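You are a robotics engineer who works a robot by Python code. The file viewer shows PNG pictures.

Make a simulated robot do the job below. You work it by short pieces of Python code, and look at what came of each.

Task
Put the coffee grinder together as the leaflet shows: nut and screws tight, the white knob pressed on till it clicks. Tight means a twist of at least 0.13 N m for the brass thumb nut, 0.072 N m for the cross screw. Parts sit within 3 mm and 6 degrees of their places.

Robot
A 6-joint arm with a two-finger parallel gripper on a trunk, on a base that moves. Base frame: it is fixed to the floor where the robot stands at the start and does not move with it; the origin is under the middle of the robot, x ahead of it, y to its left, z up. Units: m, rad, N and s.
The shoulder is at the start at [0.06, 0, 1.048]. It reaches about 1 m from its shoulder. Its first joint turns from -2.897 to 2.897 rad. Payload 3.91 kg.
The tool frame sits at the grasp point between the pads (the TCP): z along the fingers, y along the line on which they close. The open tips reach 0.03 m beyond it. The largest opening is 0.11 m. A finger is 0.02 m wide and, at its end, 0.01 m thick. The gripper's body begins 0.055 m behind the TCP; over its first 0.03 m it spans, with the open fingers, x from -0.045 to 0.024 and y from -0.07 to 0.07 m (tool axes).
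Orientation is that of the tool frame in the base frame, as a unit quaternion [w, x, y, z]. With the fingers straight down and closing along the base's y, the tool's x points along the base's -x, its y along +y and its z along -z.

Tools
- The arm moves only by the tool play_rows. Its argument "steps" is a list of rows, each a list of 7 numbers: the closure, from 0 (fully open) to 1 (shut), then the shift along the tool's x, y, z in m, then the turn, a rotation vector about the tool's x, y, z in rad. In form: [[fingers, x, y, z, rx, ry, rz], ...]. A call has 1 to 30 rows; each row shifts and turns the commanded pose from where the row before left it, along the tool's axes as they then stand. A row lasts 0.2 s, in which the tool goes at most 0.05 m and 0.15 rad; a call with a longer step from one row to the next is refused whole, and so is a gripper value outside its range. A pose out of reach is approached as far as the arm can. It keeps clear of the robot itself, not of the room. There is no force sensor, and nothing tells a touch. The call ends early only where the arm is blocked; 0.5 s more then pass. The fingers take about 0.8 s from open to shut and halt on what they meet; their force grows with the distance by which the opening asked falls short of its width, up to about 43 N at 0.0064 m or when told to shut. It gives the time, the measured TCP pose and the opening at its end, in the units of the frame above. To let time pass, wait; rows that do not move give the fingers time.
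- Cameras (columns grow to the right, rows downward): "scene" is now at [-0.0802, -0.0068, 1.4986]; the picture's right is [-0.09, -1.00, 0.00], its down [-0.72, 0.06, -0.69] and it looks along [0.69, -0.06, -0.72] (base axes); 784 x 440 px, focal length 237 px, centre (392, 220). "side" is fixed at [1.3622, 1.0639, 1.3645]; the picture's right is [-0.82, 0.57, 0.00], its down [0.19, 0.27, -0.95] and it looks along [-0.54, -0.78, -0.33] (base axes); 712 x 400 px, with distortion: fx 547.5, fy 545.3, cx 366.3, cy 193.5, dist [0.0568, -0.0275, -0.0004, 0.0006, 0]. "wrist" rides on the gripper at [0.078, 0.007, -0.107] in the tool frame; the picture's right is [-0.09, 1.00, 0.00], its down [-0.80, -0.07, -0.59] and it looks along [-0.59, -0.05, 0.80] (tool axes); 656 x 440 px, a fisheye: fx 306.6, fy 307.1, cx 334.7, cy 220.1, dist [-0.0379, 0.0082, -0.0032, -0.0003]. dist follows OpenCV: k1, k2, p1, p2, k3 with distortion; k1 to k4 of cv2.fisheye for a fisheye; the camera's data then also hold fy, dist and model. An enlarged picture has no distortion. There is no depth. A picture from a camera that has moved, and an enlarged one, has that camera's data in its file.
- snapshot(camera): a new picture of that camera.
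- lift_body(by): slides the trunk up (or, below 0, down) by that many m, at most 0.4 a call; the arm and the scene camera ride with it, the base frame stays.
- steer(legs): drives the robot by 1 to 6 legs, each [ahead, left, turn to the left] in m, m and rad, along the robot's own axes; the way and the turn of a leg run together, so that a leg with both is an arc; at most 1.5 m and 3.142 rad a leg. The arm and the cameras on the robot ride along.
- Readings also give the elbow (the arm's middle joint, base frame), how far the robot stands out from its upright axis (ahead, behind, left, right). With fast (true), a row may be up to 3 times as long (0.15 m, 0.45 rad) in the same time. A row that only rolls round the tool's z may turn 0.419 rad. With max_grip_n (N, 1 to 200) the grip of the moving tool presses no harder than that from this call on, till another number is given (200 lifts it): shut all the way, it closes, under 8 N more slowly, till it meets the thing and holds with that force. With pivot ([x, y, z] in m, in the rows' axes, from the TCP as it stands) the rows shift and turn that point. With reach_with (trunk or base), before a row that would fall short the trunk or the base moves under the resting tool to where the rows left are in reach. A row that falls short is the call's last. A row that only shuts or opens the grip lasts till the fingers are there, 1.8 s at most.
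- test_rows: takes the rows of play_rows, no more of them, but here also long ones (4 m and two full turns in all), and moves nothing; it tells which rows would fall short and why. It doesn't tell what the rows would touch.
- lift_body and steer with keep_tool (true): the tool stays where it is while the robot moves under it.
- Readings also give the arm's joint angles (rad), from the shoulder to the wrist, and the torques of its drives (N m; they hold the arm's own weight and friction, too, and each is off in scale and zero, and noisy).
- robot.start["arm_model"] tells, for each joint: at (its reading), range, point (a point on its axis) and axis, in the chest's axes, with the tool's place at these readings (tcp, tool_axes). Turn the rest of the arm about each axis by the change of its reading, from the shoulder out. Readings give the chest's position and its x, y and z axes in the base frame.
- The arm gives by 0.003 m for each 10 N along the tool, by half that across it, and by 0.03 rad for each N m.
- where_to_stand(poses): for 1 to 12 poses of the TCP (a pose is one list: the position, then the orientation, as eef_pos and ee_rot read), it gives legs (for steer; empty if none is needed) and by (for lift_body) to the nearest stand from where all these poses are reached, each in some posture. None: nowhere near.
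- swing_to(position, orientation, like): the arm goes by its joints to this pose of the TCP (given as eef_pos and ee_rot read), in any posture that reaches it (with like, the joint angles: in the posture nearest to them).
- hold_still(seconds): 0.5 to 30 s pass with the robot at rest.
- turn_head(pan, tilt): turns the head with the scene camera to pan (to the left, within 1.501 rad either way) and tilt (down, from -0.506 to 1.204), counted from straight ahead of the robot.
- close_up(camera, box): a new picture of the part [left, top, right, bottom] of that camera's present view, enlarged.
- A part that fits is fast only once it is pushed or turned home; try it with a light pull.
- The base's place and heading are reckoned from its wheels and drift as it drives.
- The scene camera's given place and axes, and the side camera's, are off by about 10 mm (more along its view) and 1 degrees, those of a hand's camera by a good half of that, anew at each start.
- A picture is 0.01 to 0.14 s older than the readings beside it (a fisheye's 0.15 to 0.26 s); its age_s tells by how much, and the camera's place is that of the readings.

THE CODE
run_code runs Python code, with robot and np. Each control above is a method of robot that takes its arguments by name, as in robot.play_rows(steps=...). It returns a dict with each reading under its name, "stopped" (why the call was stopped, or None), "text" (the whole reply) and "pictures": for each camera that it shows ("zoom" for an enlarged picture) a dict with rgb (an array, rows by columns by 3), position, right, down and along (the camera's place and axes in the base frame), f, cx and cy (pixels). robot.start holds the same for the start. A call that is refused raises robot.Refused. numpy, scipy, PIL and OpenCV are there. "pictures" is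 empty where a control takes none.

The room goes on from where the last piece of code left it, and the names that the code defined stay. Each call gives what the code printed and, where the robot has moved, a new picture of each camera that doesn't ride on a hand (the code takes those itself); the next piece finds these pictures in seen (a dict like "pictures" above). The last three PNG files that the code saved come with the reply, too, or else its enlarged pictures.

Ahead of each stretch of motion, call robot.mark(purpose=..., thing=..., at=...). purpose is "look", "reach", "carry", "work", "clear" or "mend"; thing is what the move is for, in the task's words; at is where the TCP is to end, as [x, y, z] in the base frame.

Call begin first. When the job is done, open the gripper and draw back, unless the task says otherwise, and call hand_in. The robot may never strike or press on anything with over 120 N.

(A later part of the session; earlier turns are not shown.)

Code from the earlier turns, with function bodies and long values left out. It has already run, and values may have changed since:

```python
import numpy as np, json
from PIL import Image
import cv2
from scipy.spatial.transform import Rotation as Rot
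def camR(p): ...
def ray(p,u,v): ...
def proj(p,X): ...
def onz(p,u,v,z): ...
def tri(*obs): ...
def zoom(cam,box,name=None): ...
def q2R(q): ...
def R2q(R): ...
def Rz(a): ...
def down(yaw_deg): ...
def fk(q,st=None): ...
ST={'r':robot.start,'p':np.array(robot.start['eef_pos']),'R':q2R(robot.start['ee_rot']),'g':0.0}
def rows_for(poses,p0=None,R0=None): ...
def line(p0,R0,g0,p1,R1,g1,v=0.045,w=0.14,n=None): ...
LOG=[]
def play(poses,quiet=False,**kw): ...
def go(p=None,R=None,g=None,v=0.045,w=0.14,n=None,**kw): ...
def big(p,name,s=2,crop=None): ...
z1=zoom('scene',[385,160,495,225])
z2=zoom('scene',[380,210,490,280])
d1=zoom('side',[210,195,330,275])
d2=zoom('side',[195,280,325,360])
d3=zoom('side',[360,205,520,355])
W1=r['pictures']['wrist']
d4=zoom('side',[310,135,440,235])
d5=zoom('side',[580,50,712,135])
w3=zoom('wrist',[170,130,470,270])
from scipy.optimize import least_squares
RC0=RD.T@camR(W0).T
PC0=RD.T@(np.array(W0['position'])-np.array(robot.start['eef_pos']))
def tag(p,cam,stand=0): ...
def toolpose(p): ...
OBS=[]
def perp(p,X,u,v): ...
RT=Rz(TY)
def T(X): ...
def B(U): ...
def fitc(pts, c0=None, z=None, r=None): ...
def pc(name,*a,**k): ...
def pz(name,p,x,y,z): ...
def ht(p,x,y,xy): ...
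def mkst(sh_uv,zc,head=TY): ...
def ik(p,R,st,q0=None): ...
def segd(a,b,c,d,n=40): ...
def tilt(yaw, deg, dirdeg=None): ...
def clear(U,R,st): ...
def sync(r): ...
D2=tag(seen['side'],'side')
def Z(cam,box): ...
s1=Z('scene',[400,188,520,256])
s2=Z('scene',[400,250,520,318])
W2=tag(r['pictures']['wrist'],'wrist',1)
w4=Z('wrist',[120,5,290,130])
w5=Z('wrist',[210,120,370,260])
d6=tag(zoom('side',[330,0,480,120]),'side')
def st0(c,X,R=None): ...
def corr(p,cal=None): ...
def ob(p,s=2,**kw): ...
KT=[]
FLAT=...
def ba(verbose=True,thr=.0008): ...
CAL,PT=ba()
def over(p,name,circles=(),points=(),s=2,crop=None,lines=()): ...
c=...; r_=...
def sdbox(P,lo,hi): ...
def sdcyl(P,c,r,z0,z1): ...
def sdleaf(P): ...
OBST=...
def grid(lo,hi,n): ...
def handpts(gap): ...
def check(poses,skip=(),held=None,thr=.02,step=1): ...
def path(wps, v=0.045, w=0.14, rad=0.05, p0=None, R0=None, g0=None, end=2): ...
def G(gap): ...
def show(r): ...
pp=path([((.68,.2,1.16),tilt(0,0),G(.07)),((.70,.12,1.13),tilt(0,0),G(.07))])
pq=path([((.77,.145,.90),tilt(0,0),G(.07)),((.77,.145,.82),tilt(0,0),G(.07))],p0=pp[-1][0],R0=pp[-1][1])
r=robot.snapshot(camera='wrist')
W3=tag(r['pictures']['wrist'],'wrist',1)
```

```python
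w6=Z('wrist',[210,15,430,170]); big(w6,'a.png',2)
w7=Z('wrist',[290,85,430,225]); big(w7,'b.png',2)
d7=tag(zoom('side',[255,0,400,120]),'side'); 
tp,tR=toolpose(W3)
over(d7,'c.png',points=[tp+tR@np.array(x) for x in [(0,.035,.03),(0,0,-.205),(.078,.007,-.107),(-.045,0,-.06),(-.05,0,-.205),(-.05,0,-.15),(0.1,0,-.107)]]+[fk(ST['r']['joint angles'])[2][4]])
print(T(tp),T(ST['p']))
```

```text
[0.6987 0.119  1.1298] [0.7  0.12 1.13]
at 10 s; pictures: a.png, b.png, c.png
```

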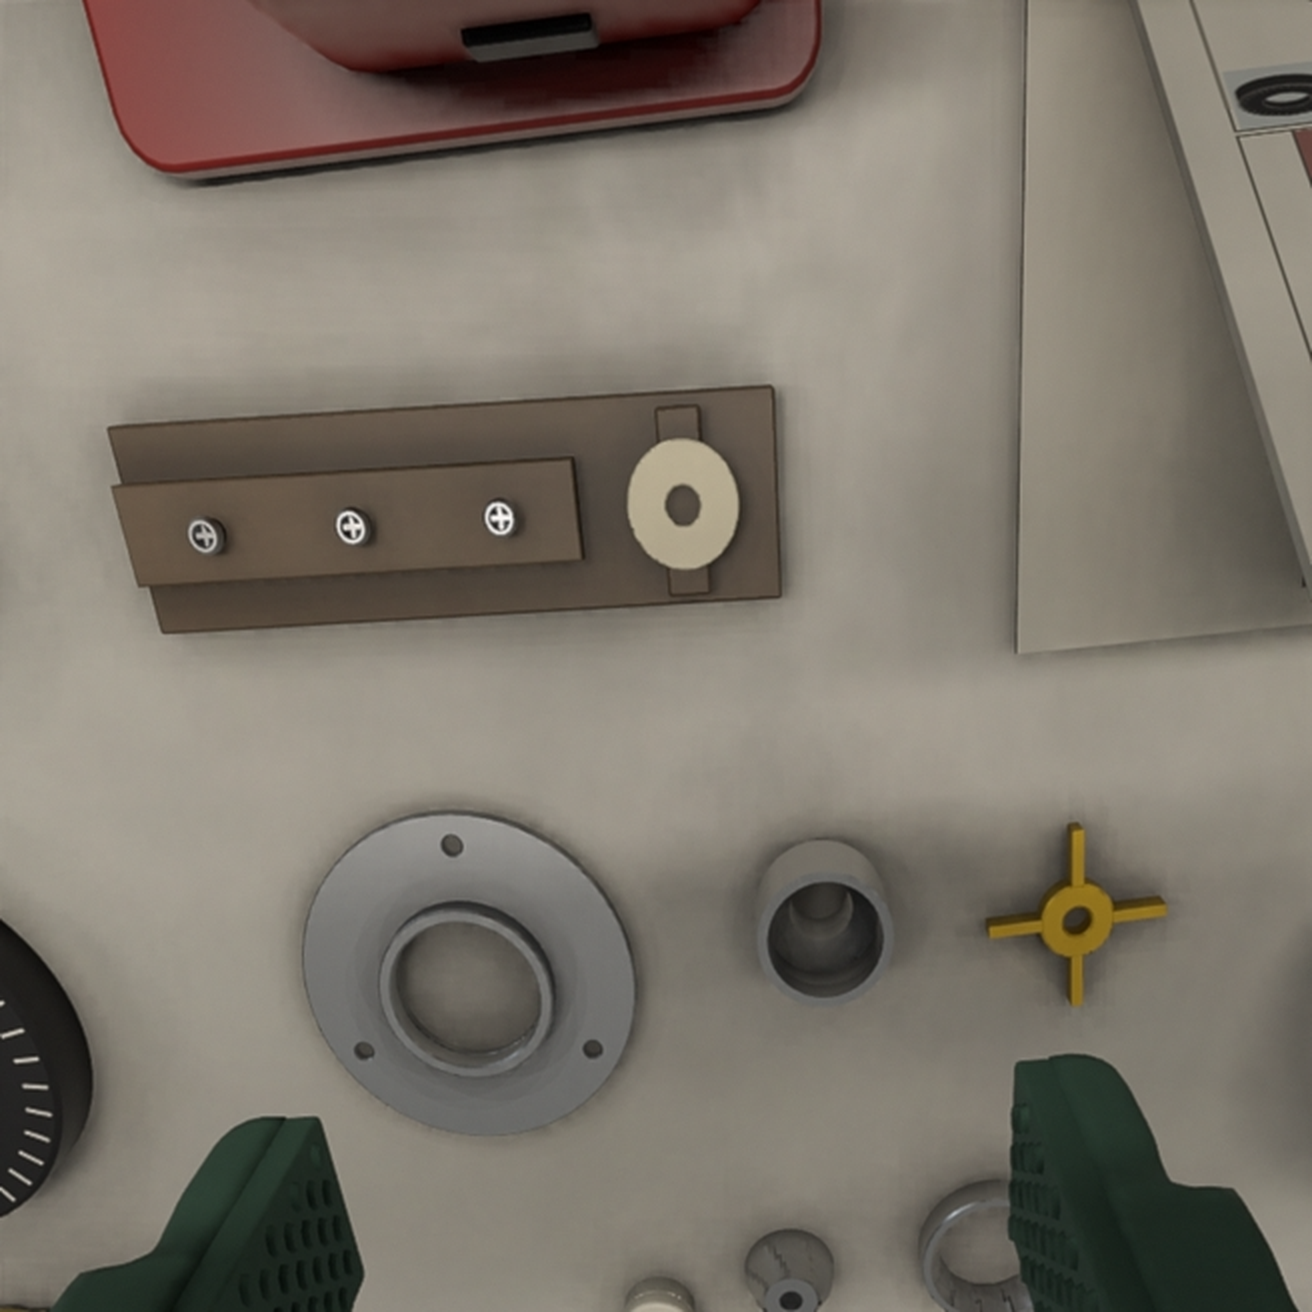

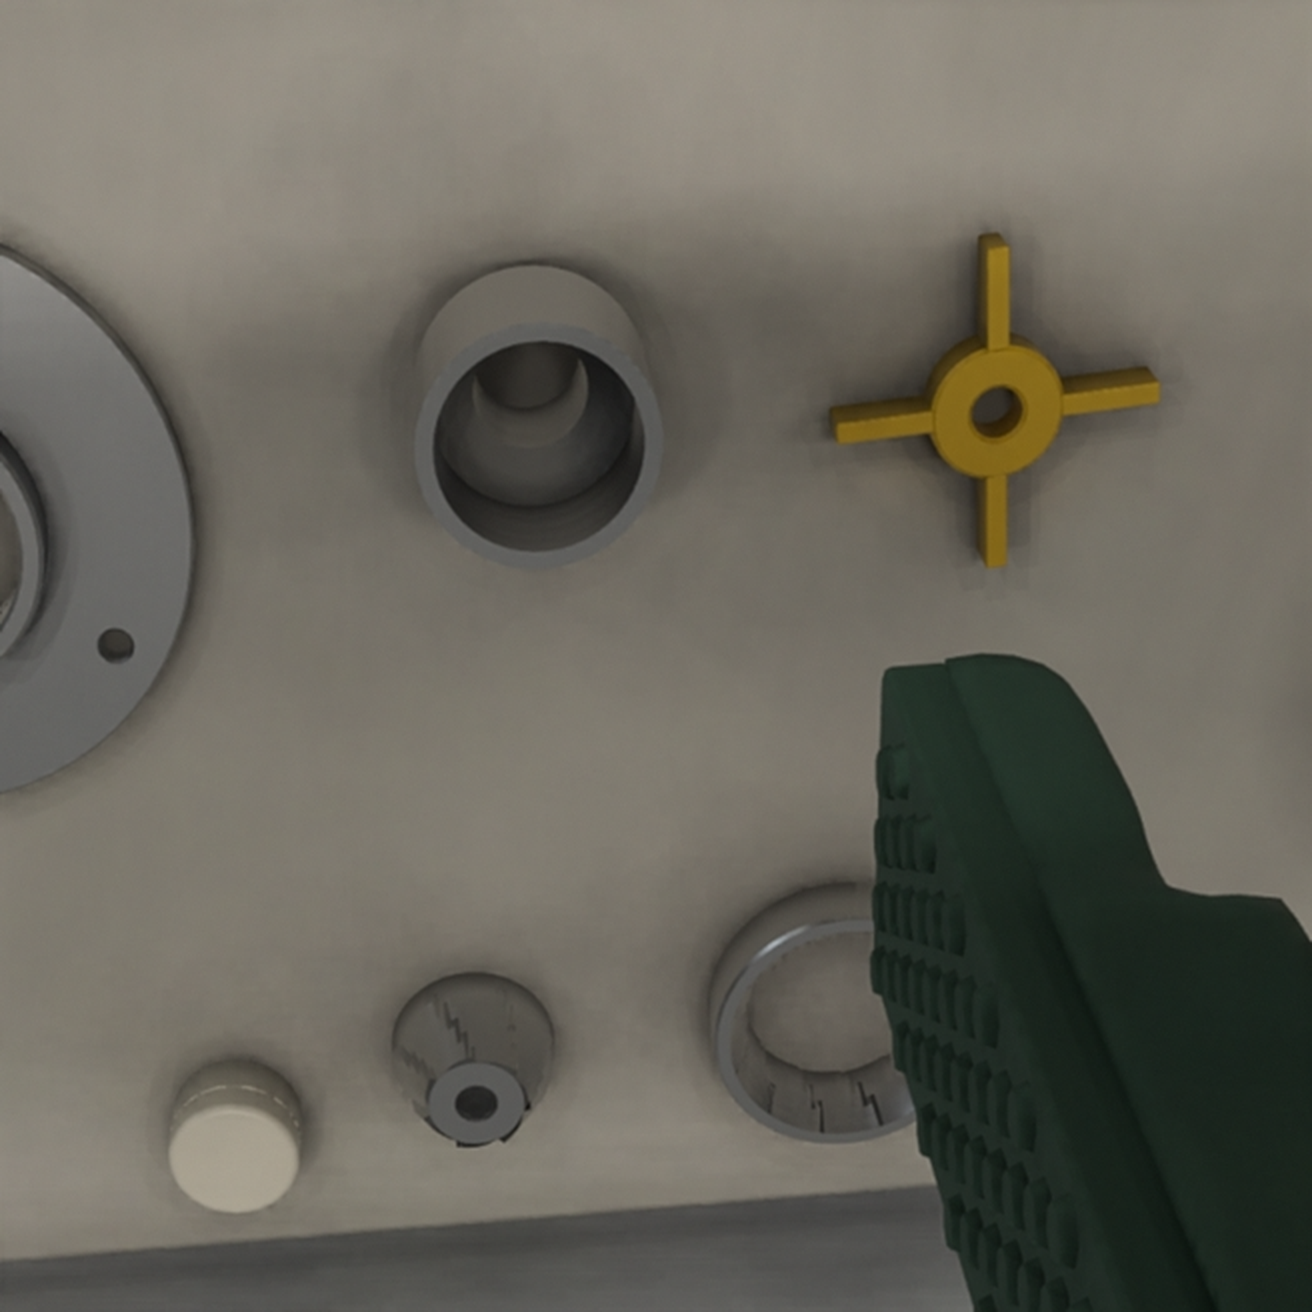

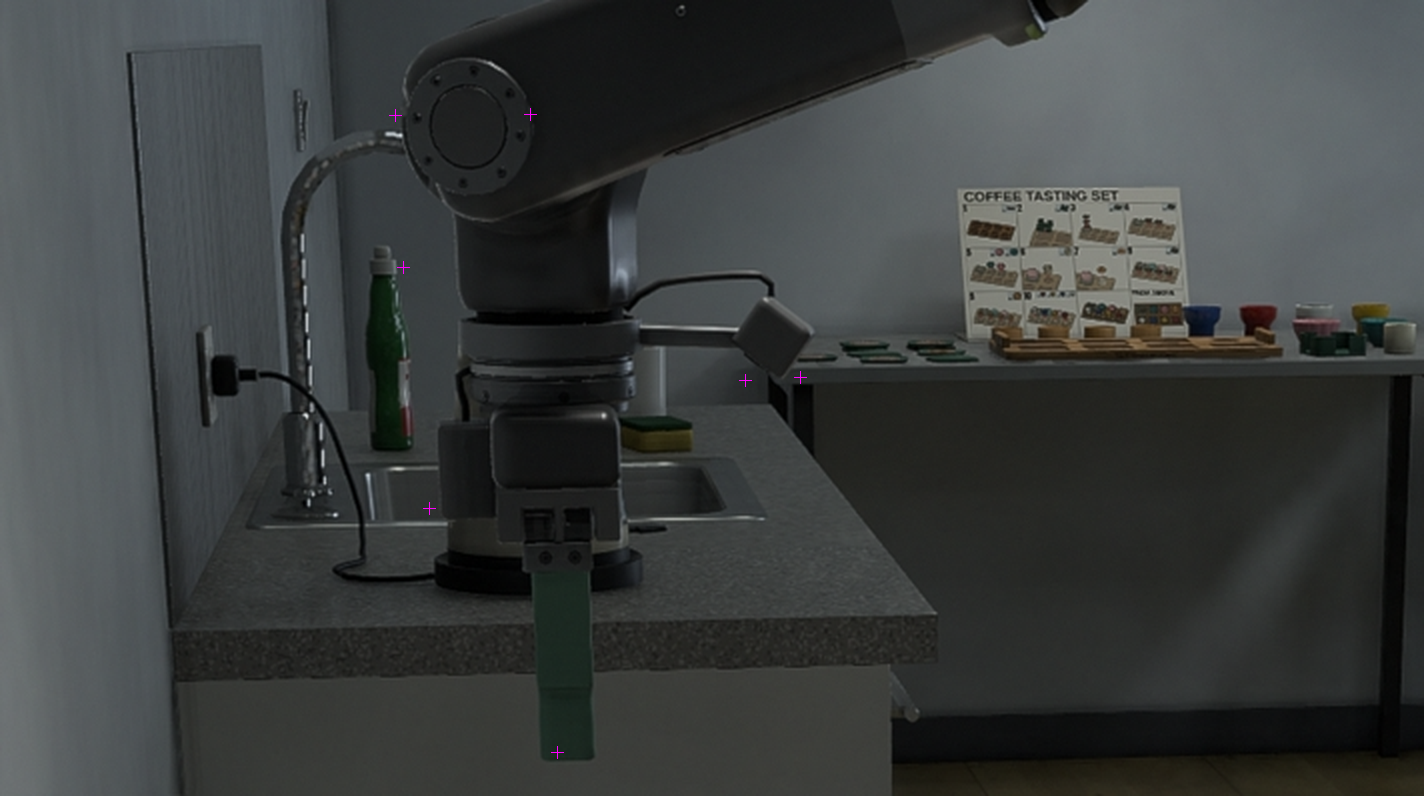

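```python
print([k for k in r.keys()])
ob(w6,sc1=(204,536),sc2=(352,526),sc3=(500,518),washer=(683,505),ph3=(452,845),ph2=(364,1050),ph1=(593,1048),spout=(825,939),sweep=(1078,919),footR=(1016,653))
ob(w7,ph1=(115,645),spout=(539,446),sweep=(996,411),cone=(476,1103),knob=(235,1157))
ob(d1,sweep=(778,482),sc3=(1231,177),footR=(1079,459)); ob(s1,washer=(401,684))
KT.append((d7,W3,(0,.041,.03),568/2,760/2,.0008))
for uv,X in [((318,1118),(.01,-.0348,.03)),((364,1274),(-.01,-.0348,.03)),((1017,1063),(.01,.0348,.03))]: KT.append((w6,W3,X,uv[0]/2,uv[1]/2,0.0006))
CAL,PT=ba()
print(CAL)
for k in ['hB','hL','hR','brk','post','spout','knob','cone','sweep','washer','sc1','sc2','sc3','ph1','ph2','ph3','bN0','foot']: print(k,T(PT[k]))
s3=Z('scene',[400,60,500,180]); big(s3,'a.png',1.5)
```

```text
['stopped', 'text', 'taken', 'pictures']
scene 0 fNR [ 0.1  0.8 -0.1]
wrist 0 bL [ 0.8 -0.4 -0. ]
wrist 0 bL0 [ 0.2 -0.9 -0. ]
wrist 0 nut [-0.1  1.3 -0. ]
side 0 bN0 [-0.4 -0.8  0.3]
side 0 nut [-0.3  0.8 -0.1]
scene 0 stop [-0.7  0.5 -0.2]
wrist 1 bL [-0.7  0.8  0.2]
wrist 1 nut [-0.6 -0.5 -0.6]
known wrist [-0.1 -0.6 -0.1]
known wrist [0.5 0.3 0.2]
known wrist [-0.4 -0.3  0.1]
known wrist [-0.6  0.4  0.3]
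known side [ 1.3  0.5 -0.5]
known side [ 0.6  0.1 -0.3]
known side [-0.9  0.1  0.4]
known side [-0.1 -0.9 -0.1]
known side [-0.4 -0.1  0. ]
known side [ 0.5 -0.7  0. ]
known wrist [ 0.5 -0.5  0.1]
known wrist [0.7 0.5 0.2]
known wrist [-0.9 -0.2  0.1]
{'scene': array([ 0.0038,  0.0049,  0.0101, -0.0088, -0.012 , -0.0139]), 'side': array([ 0.0071, -0.0018,  0.0029,  0.0005, -0.0087,  0.0039]), 'wrist': array([ 0.0075,  0.0033,  0.0051, -0.0068,  0.0071, -0.0034]), 'st0': array([0.0003, 0.0005, 0.0025])}
hB [0.56   0.0918 0.9972]
hL [0.4904 0.131  0.9972]
hR [0.4912 0.0514 0.9972]
brk [0.4201 0.0902 0.9263]
post [0.4105 0.0076 0.7976]
spout [0.7747 0.1443 0.8147]
knob [0.9326 0.0725 0.7819]
cone [0.9199 0.1246 0.7871]
sweep [0.7905 0.2279 0.7716]
washer [0.6641 0.1135 0.7845]
sc1 [ 0.659  -0.0151  0.79  ]
sc2 [0.6605 0.025  0.7902]
sc3 [0.6624 0.0646 0.7898]
ph1 [0.8224 0.0628 0.7676]
ph2 [ 0.8159 -0.0165  0.7676]
ph3 [0.7504 0.0288 0.7675]
bN0 [0.3334 0.6245 0.7602]
foot [0.7079 0.6266 0.7641]
at 10 s; pictures: a.png
```

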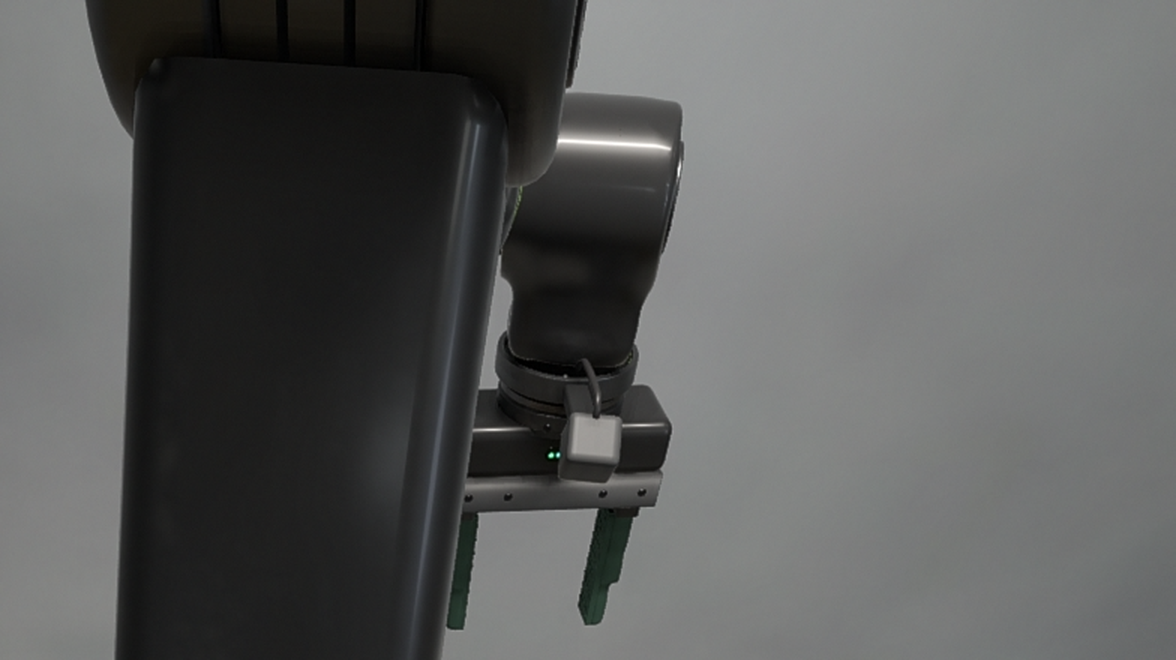

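```python
def tbox(U,half,cam='wrist',pic=None):
    # box around table point U (half size in m) in the camera's plain picture
    q=corr(pic); c=B(U); uv=proj(q,c)[0]; d=np.linalg.norm(c-q['position']); h=half/d*q['f']
    H,W=pic['rgb'].shape[:2]; return [max(0,uv[0]-h),max(0,uv[1]-h),min(W,uv[0]+h),min(H,uv[1]+h)]
def snap():
    global WP
    WP=tag(robot.snapshot(camera='wrist')['pictures']['wrist'],'wrist',1); return WP
def wz(U,half):
    p=Z('wrist',tbox(U,half,pic=WP)); p['near']=True; return p
def dz(U,half):
    b=tbox(U,half,pic=D2); return tag(zoom('side',b),'side')
pp=path([((.765,.14,1.0),tilt(0,0),G(.07)),((.774,.1445,.885),tilt(0,0),G(.07))]); check(pp)
r=play(pp); W4=snap(); print('cam-derived',T(toolpose(W4)[0]))
w8=wz((.775,.125,.79),.105); over(w8,'a.png',points=[PT[k] for k in ('spout','sweep','ph1','ph3')],s=2)
d8=dz((.775,.145,.86),.1); tp,tR=toolpose(W4); over(d8,'b.png',points=[tp+tR@np.array([0,.041,.03]),PT['spout']],s=2)
```

```text
n 8 close: {} 
 qmin [ 0.19  0.64  0.    1.24 -0.    0.84 -0.26] qmax [ 0.26  1.06  0.    1.3  -0.    1.2  -0.19]
t 13.1 U [0.7754 0.1453 0.8843] gap 0.0696 stop None err [ 1.4  0.8 -0.7] rot [0.004 0.001 0.006] chest z 1.1148
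  q [0.195, 1.065, 0.0, 1.23, 0.003, 0.848, -0.204] tau [-0.29, -36.4, -0.33, -6.18, -0.88, 0.04, 0.05]
cam-derived [0.7748 0.1447 0.8853]
at 13 s; pictures: scene, side, a.png, b.png
```

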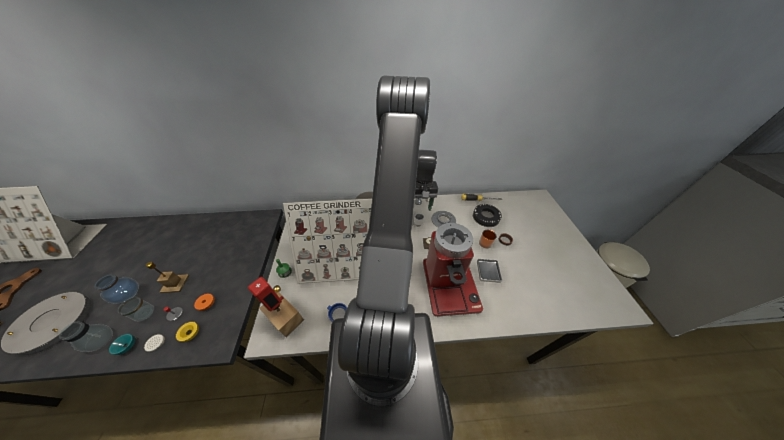

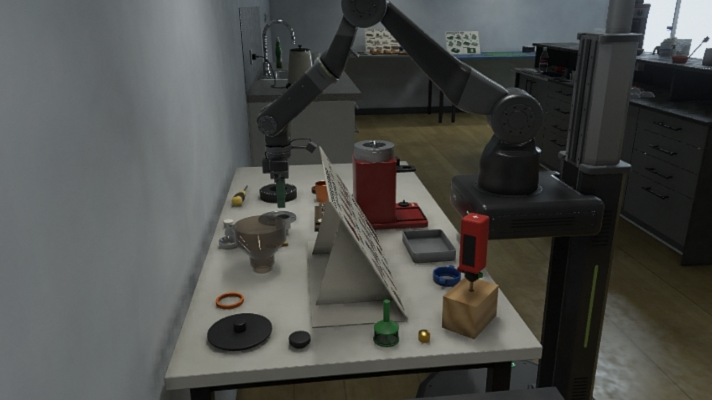

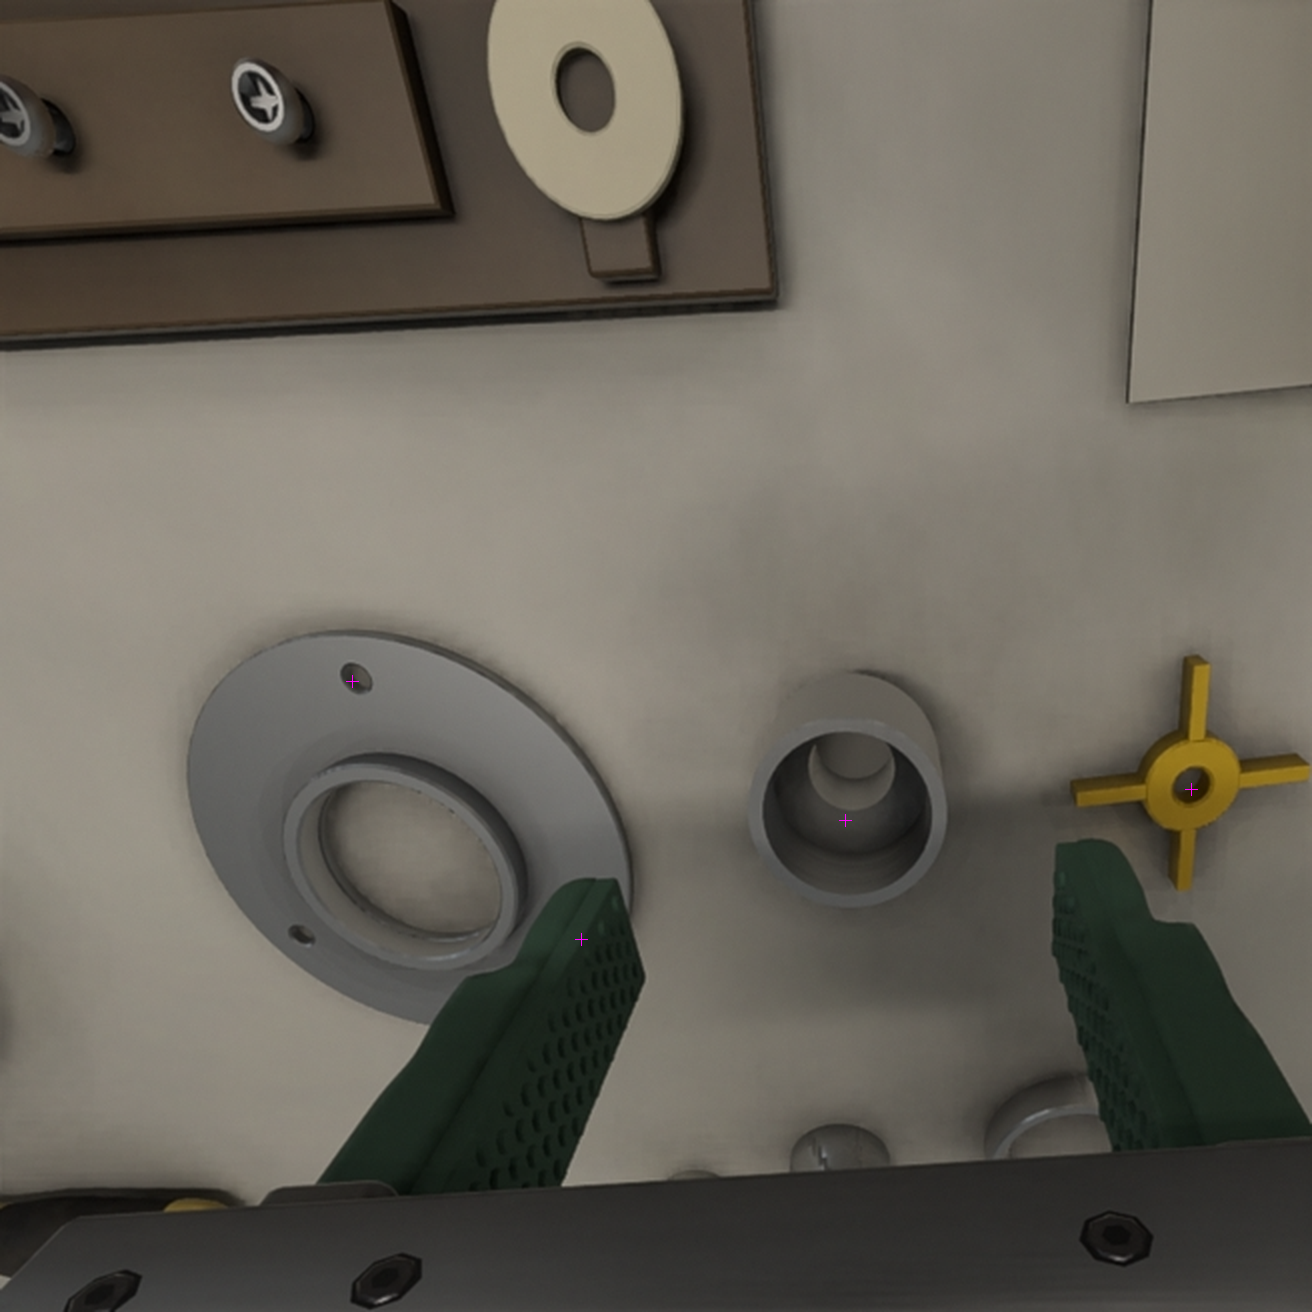

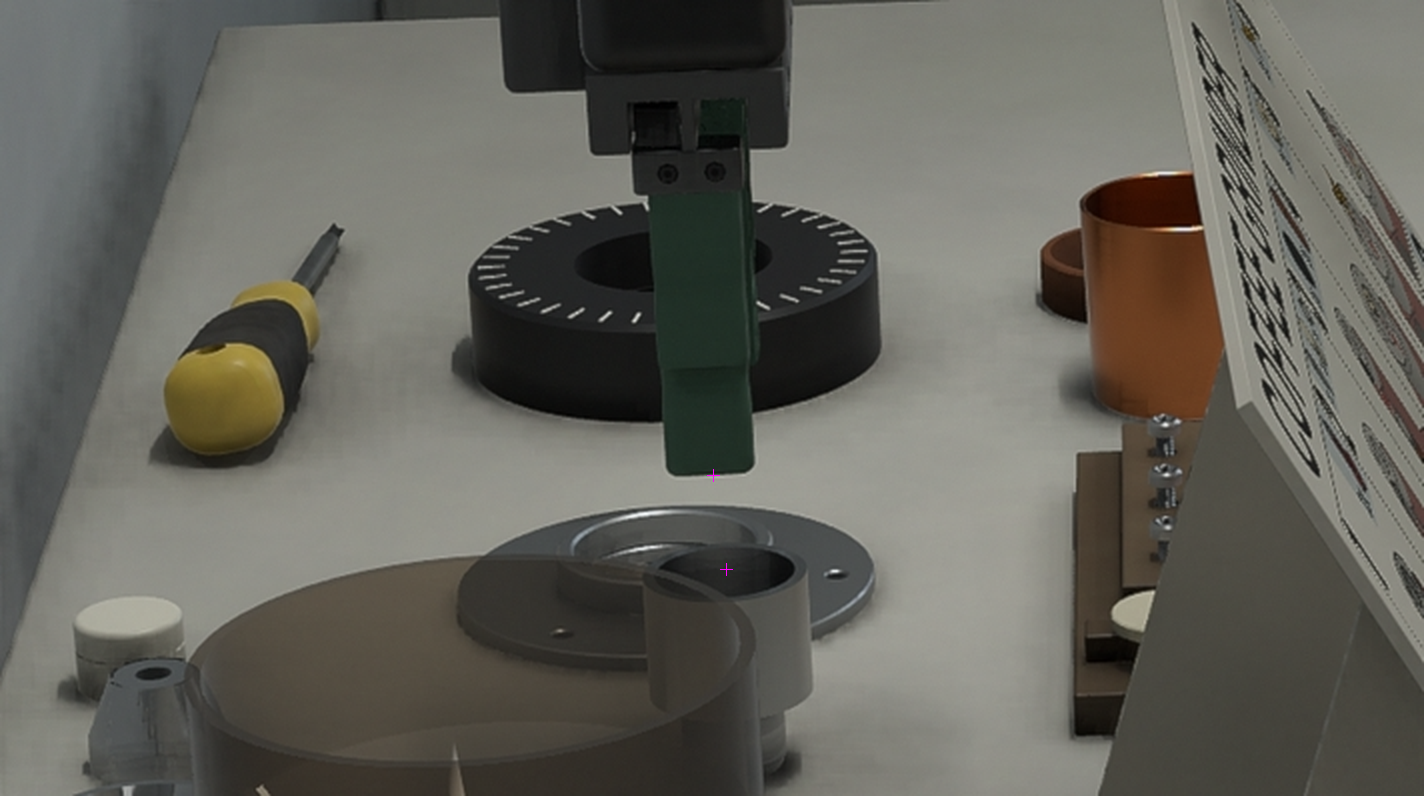

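```python
ob(w8,sc3=(258,96),washer=(584,86),ph3=(356,678),ph2=(301,935),spout=(848,812),sweep=(1192,783),footR=(1128,402))
KT.append((d8,W4,(0,.041,.03),711/2,473/2,.0008))
for uv,X in [((615,879),(.01,-.0348,.03)),((646,976),(-.01,-.0348,.03)),((1057,846),(.01,.0348,.03))]: KT.append((w8,W4,X,uv[0]/2,uv[1]/2,0.0006))
from scipy.sparse import lil_matrix
DP={}
def key(p): return tuple(np.round(p['position'],4))
def corr(p,cal=None,dp=None):
    cal=cal or CAL; dp=DP if dp is None else dp; c=cal[p['cam']]; R=camR(p).T; U,_,Vt=np.linalg.svd(R);R=U@Vt
    R2=R@Rot.from_rotvec(c[3:]).as_matrix(); q=dict(p); pos=np.array(p['position'])+R@c[:3]
    if p['cam']=='wrist' and key(p) in dp:
        d=dp[key(p)]; t=np.array(p['position'])-R@RC0.T@PC0; Q=Rot.from_rotvec(d[3:]).as_matrix(); pos=t+Q@(pos-t)+d[:3]; R2=Q@R2
    if p['cam']!='side' and p['stand']==0: pos,R2=st0(cal['st0'],pos,R2)
    q['position']=pos; q['right'],q['down'],q['along']=R2.T
    return q
def tpose(w,dp=None,cal=None):
    dp=DP if dp is None else dp; t,R=toolpose(w); d=dp.get(key(w),np.zeros(6)); t=t+d[:3]; R=Rot.from_rotvec(d[3:]).as_matrix()@R
    if w['stand']==0: t,R=st0((cal or CAL)['st0'],t,R)
    return t,R
def ba(verbose=True,thr=.0008):
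    global CAL,PT,DP
    names=sorted({o[1] for o in OBS}); names=[n for n in names if sum(o[1]==n for o in OBS)>1]
    keys=sorted({key(o[0]) for o in OBS if o[0]['cam']=='wrist'}|{key(k[1]) for k in KT}); nk=len(keys)
    X0=[PT[n] if n in PT else tri(*[(corr(p),u,v) for p,k,u,v in OBS if k==n])[0] for n in names]
    x0=np.concatenate([CAL['scene'],CAL['side'],CAL['wrist'],CAL['st0'],np.ravel([DP.get(k,np.zeros(6)) for k in keys]),np.ravel(X0)])
    grp={}
    for p,k,u,v in OBS:
        if k in names: grp.setdefault(id(p),(p,[],[])); grp[id(p)][1].append(names.index(k)); grp[id(p)][2].append(camR(p)@ray(p,u,v)[1])
    grp=[(p,np.array(i),np.array(d)) for p,i,d in grp.values()]
    prk=[(p,w,np.array(X),camR(p)@ray(p,u,v)[1],s) for p,w,X,u,v,s in KT]
    fl=[[names.index(k) for k in g] for g in FLAT]
    def un(x): return {'scene':x[:6],'side':x[6:12],'wrist':x[12:18],'st0':x[18:21]},dict(zip(keys,x[21:21+6*nk].reshape(-1,6))),x[21+6*nk:].reshape(-1,3)
    def f(x,det=False):
        cal,dp,P=un(x); cc={};tc={}
        res=[x[:3]/.008,x[3:6]/.012,x[6:9]/.008,x[9:12]/.012,x[12:15]/.005,x[15:18]/.008,x[18:21]/.02,(x[21:21+6*nk].reshape(-1,6)/np.array([.0007]*3+[.002]*3)).ravel()]
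        def cam(p):
            k=(p['cam'],key(p))
            if k not in cc: q=corr(p,cal,dp); cc[k]=(camR(q),q['position'])
            return cc[k]
        for p,i,d in grp:
            R,o=cam(p); c=(P[i]-o)@R.T; e=c-d*(c*d).sum(1)[:,None]; res.append(e.ravel()/(.00025 if p.get('near') else .0005))
            if det:
                for ii,ee in zip(i,e):
                    if np.linalg.norm(ee)>thr: print(p['cam'],p['stand'],names[ii],(ee*1000).round(1))
        kn=[]
        for p,w,X,d,s in prk:
            if id(w) not in tc: tc[id(w)]=tpose(w,dp,cal)
            tp,tR=tc[id(w)]; R,o=cam(p); c=R@(tp+tR@X-o); e=c-d*(c@d); res.append(e/s); kn.append(np.linalg.norm(e)*1000)
        if det: print('known',np.round(kn,1))
        for g in fl: z=P[g,2]; res.append((z-z.mean())/.0003)
        return np.concatenate(res)
    x=x0
    for it in range(4):
        r0=f(x); J=np.stack([(f(x+1e-6*np.eye(len(x))[i])-r0)/1e-6 for i in range(len(x))],1) if it<2 else J
        w=(1+r0**2/2)**-.5; x=x-np.linalg.lstsq(J*np.sqrt(w)[:,None],r0*np.sqrt(w),rcond=None)[0]
    f(x,verbose); CAL,DP,P=un(x); PT=dict(zip(names,P))
    sd=np.sqrt(np.diag(np.linalg.inv(J.T@J))); print('wrist cal',CAL['wrist'],'+-',sd[12:18])
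import time;t0=time.time(); ba(); print(time.time()-t0)
for k,v in DP.items(): print(k,(v*1000).round(1))
def lst(*ks):
    for k in ks: print(k,T(PT[k]))
lst('hB','hL','hR','brk','post','spout','knob','cone','sweep','washer','ph3','bN0','foot','footR')
print(T(tpose(W4)[0]),T(fk(ST['r']['joint angles'])[0]),T(ST['p']),T(ST['r']['eef_pos']))
```

```text
side 0 footR [-0.9  0.1  0. ]
scene 0 fNR [-0.   1.1 -0.1]
wrist 0 nut [-0.3  1.5 -0. ]
side 0 bN0 [-0.3 -0.7  0.3]
wrist 1 bL [-0.5  0.6  0.2]
wrist 1 nut [-0.3 -0.8 -0.7]
known [0.6 0.6 0.6 0.7 1.6 0.8 0.7 0.7 0.4 1.  0.6 0.8 1.  0.7 0.8 1.  1.1]
wrist cal [ 0.0077  0.0035  0.0054 -0.0054  0.0056 -0.0025] +- [0.0003 0.0003 0.0005 0.0018 0.0017 0.0017]
1.5617175102233887
(np.float64(0.3487), np.float64(0.5524), np.float64(1.3043)) [0.3 0.1 0.3 1.  0.2 0.2]
(np.float64(0.6101), np.float64(-0.1756), np.float64(1.2347)) [-0.   0.4 -0.6  0.2  0.6  0.6]
(np.float64(0.6894), np.float64(-0.1887), np.float64(0.9904)) [-0.1 -0.2  0.3 -0.2 -0.1 -0.9]
(np.float64(0.8471), np.float64(0.547), np.float64(1.3728)) [-0.2 -0.1 -0.  -1.5  0.   0.1]
hB [0.5596 0.0918 0.9964]
hL [0.4901 0.1309 0.9964]
hR [0.4909 0.0514 0.9963]
brk [0.4197 0.0902 0.9256]
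post [0.4099 0.0077 0.7969]
spout [0.7736 0.1446 0.8138]
knob [0.9317 0.0727 0.7807]
cone [0.919  0.1246 0.786 ]
sweep [0.7896 0.2278 0.7708]
washer [0.6631 0.1137 0.784 ]
ph3 [0.7498 0.029  0.7665]
bN0 [0.3331 0.6248 0.7607]
foot [0.7073 0.6253 0.7634]
footR [0.7109 0.2072 0.7638]
[0.7748 0.1445 0.8856] [0.7761 0.1438 0.8845] [0.774  0.1445 0.885 ] [0.7754 0.1453 0.8843]
at 13 s; pictures: none, as the robot has not moved
```

```python
def grip(n=25,g=1.0):
    return play([(ST['p'],ST['R'],g)],max_grip_n=n)
pp=path([((.773,.1446,.82),tilt(0,0),G(.056))],v=.03); r=play(pp); r=grip(25)
W5=snap(); print(T(toolpose(W5)[0]),T(fk(r['joint angles'])[0]))
w9=wz((.7736,.1446,.80),.04); over(w9,'a.png',circles=[(PT['spout'],.02)],s=1.5)
```

```text
t 14.2 U [0.7734 0.1449 0.819 ] gap 0.056 stop None err [ 0.4  0.3 -1. ] rot [0.006 0.001 0.006] chest z 1.1148
  q [0.197, 1.182, 0.0, 1.211, 0.005, 0.75, -0.206] tau [-0.16, -37.21, -0.39, -5.88, -0.74, -0.07, -0.01]
t 16.4 U [0.7732 0.1447 0.8191] gap 0.0003 stop None err [ 0.2  0.1 -0.9] rot [0.009 0.004 0.006] chest z 1.1148
  q [0.199, 1.182, 0.0, 1.21, 0.01, 0.752, -0.211] tau [-0.17, -36.91, -0.3, -5.82, -0.65, 0.04, -0.02]
[0.7723 0.1447 0.8207] [0.7741 0.1427 0.8197]
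at 16 s; pictures: scene, side, a.png
```

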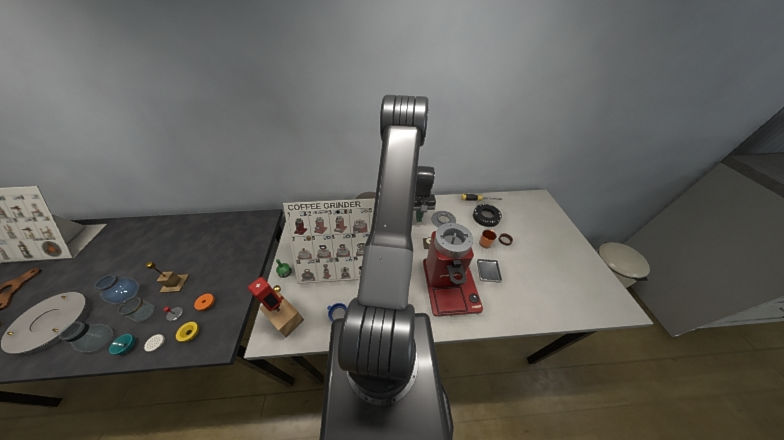

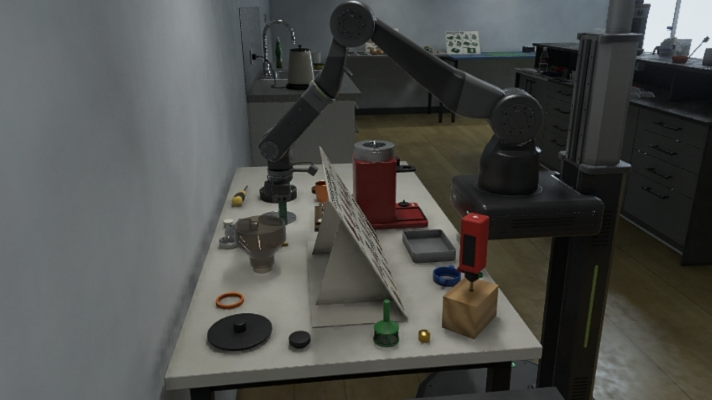

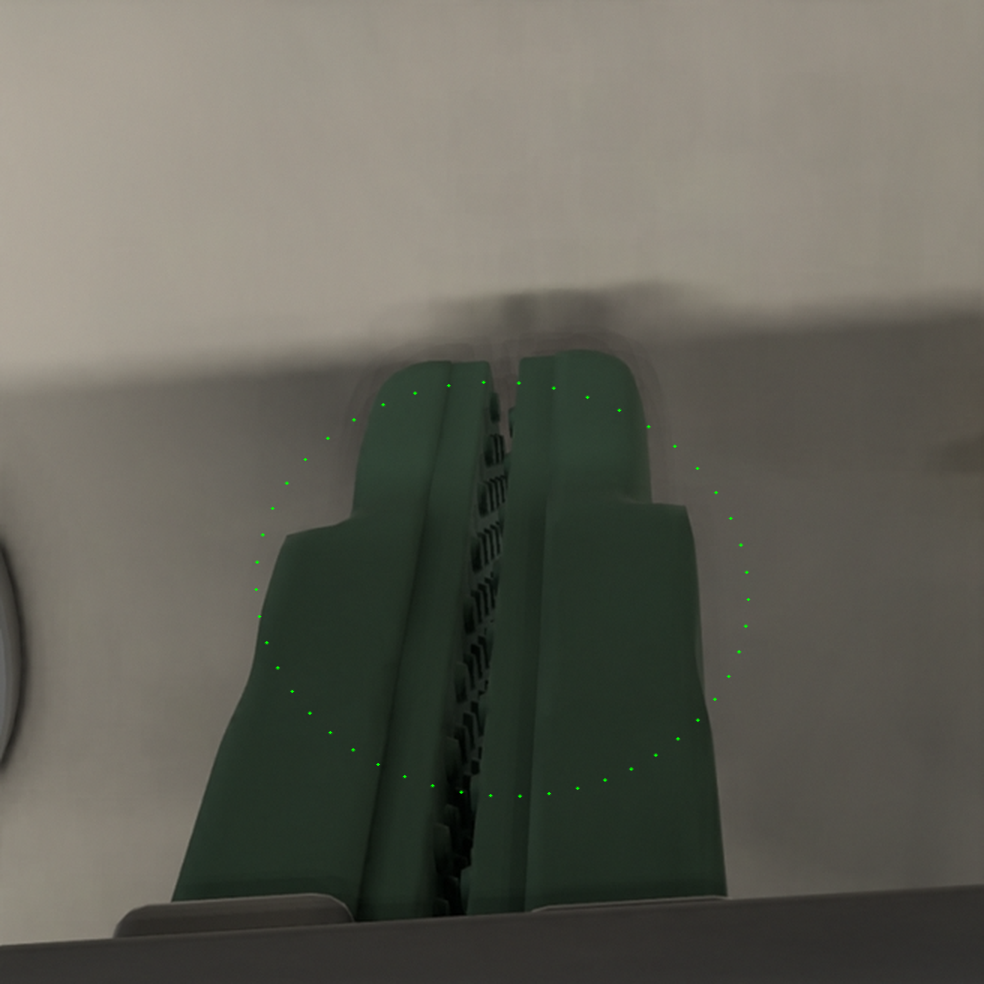

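```python
big(W5,'a.png',2)
b=tag(zoom('side',[180,150,400,300]),'side'); big(b,'b.png',2)
c=Z('scene',[380,170,560,290]); big(c,'c.png',2)
print(LOG[-2]);print(LOG[-1])
```

```text
time_s: 14.2
eef_pos: [0.7529, -0.2286, 0.819]
ee_rot: [0.0, 0.235, 0.972, 0.003]
finger_gap: 0.056
joint angles: [0.197, 1.182, 0.0, 1.211, 0.005, 0.75, -0.206]
joint torques: [-0.16, -37.21, -0.39, -5.88, -0.74, -0.07, -0.01]
elbow: [0.6304, -0.0473, 1.3249]
joints allow a turn about the tool's z of: [3.142, -2.793]
trunk travel left (down, up): [-0.53, 0.01]
robot x, y, heading: [0.2816, 0.2192, -0.477]
stands out: [0.691, 0.28, 0.28, 0.28]
chest position: [0.2833, 0.2149, 1.1148]
chest axes: [[0.887, -0.4618, -0.0019], [0.4618, 0.887, 0.0006], [0.0014, -0.0014, 1.0]]
head pan, tilt: [-0.086, 0.81]
time_s: 16.4
eef_pos: [0.7526, -0.2287, 0.8191]
ee_rot: [-0.001, 0.235, 0.972, 0.005]
finger_gap: 0.0003
joint angles: [0.199, 1.182, 0.0, 1.21, 0.01, 0.752, -0.211]
joint torques: [-0.17, -36.91, -0.3, -5.82, -0.65, 0.04, -0.02]
elbow: [0.6282, -0.0473, 1.3222]
joints allow a turn about the tool's z of: [3.142, -2.793]
trunk travel left (down, up): [-0.53, 0.01]
robot x, y, heading: [0.2816, 0.2192, -0.477]
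stands out: [0.691, 0.28, 0.28, 0.28]
chest position: [0.2832, 0.215, 1.1148]
chest axes: [[0.887, -0.4618, -0.0018], [0.4618, 0.887, 0.0006], [0.0013, -0.0014, 1.0]]
head pan, tilt: [-0.086, 0.81]
at 16 s; pictures: a.png, b.png, c.png
```

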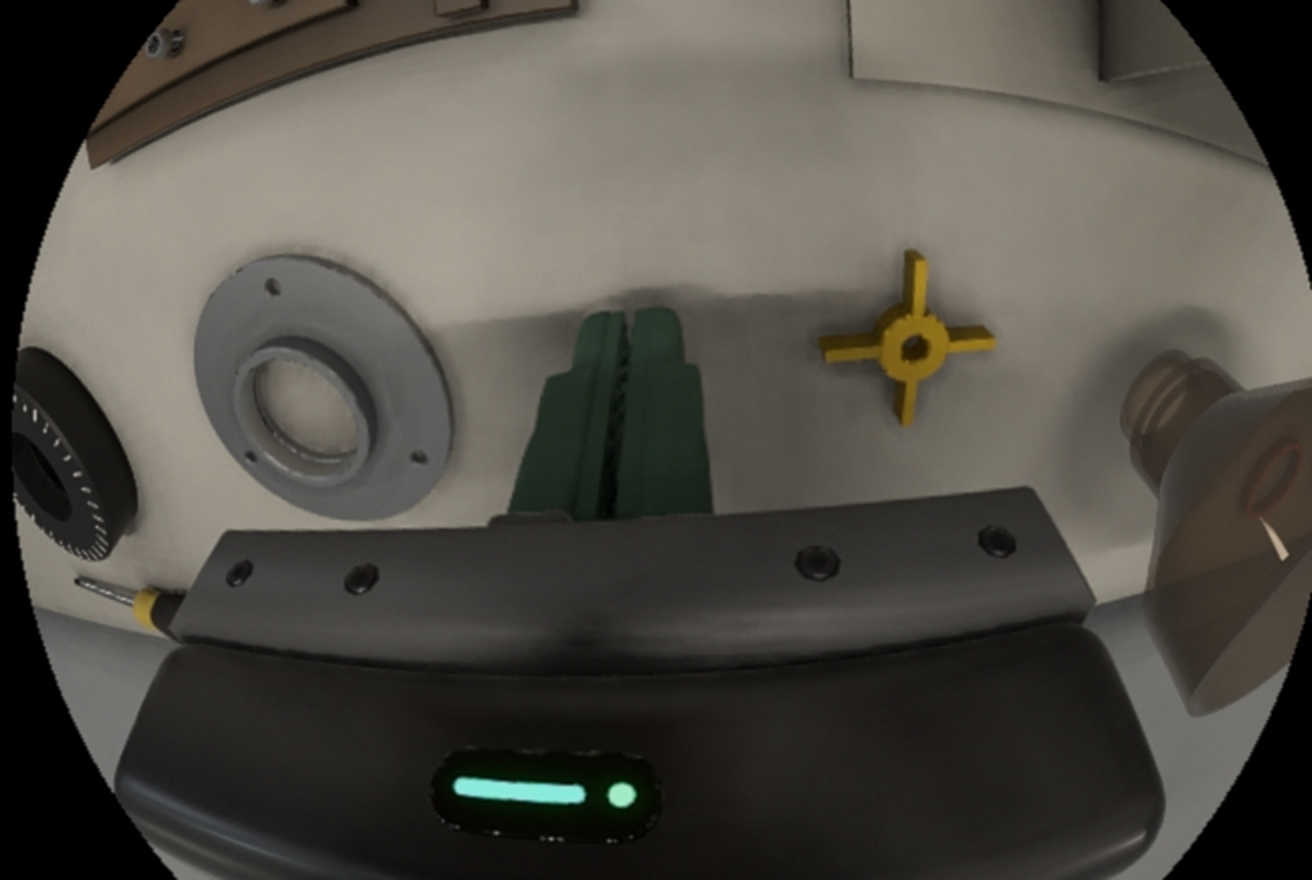

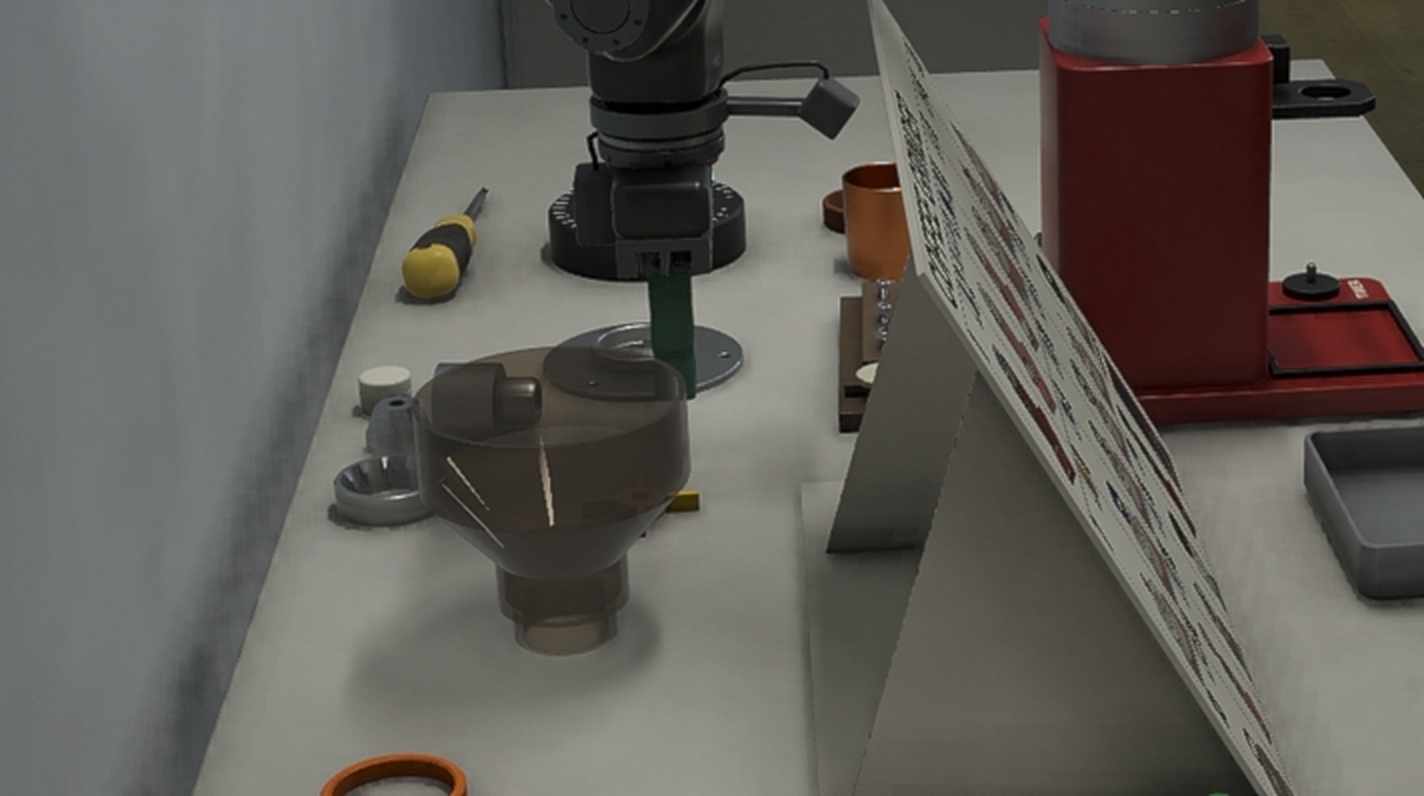

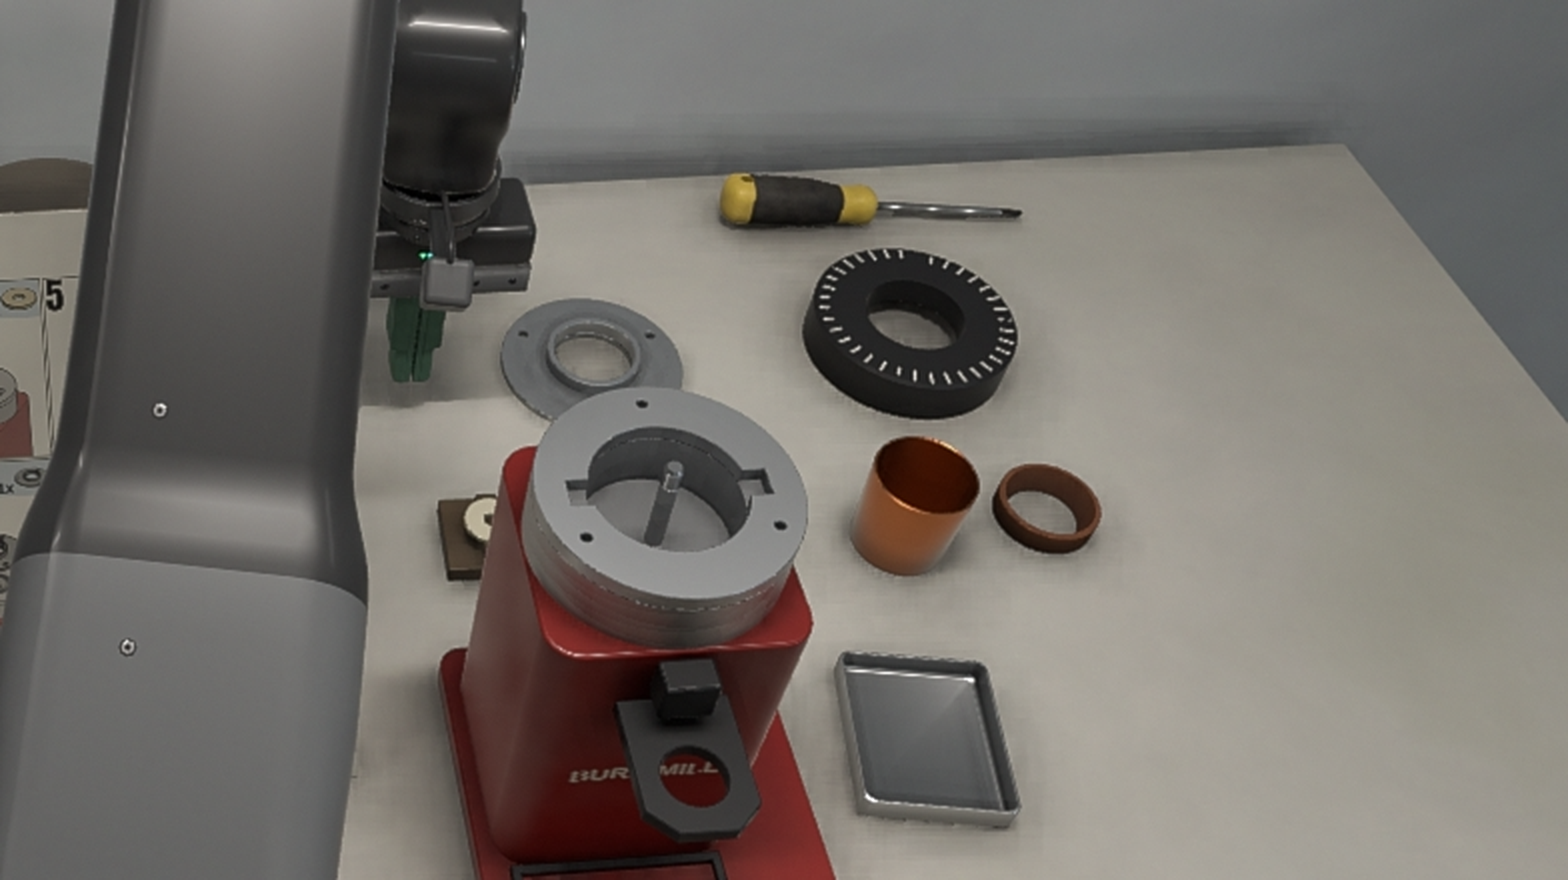

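```python
print(T(onz(corr(b),470/2,397/2,.781)),T(onz(corr(b),540/2,400/2,.781)))
robot.mark(purpose='mend',thing='grey spout',at=B([.87,.10,.88]).tolist())
pp=path([((.785,.14,.885),tilt(0,0),G(.03)),((.865,.10,.89),tilt(0,0),G(.065))],rad=.03); check(pp)
r=play(pp); W6=snap(); print(T(toolpose(W6)[0]),T(fk(r['joint angles'])[0]))
w10=wz((.86,.10,.78),.085); over(w10,'a.png',points=[PT[k] for k in ('knob','cone','ph1','ph2','ph3','sweep')],s=2)
d9=dz((.86,.1,.79),.08); over(d9,'b.png',points=[PT[k] for k in ('knob','cone','ph1','ph3','rburr')],s=2)
```

```text
[0.883  0.1098 0.781 ] [0.8457 0.1189 0.781 ]
n 5 close: {} 
 qmin [ 0.19  1.1   0.    0.81 -0.    0.78 -0.23] qmax [ 0.23  1.23  0.    1.22 -0.    1.09 -0.19]
t 17.9 U [0.864  0.1023 0.8884] gap 0.0651 stop None err [-1.   2.3 -1.6] rot [0.004 0.001 0.004] chest z 1.1148
  q [0.23, 1.232, 0.0, 0.815, 0.003, 1.096, -0.237] tau [-0.38, -41.98, -0.36, -7.72, -1.06, -0.07, 0.04]
[0.864  0.1028 0.8902] [0.8648 0.1017 0.8884]
at 18 s; pictures: scene, side, a.png, b.png
```

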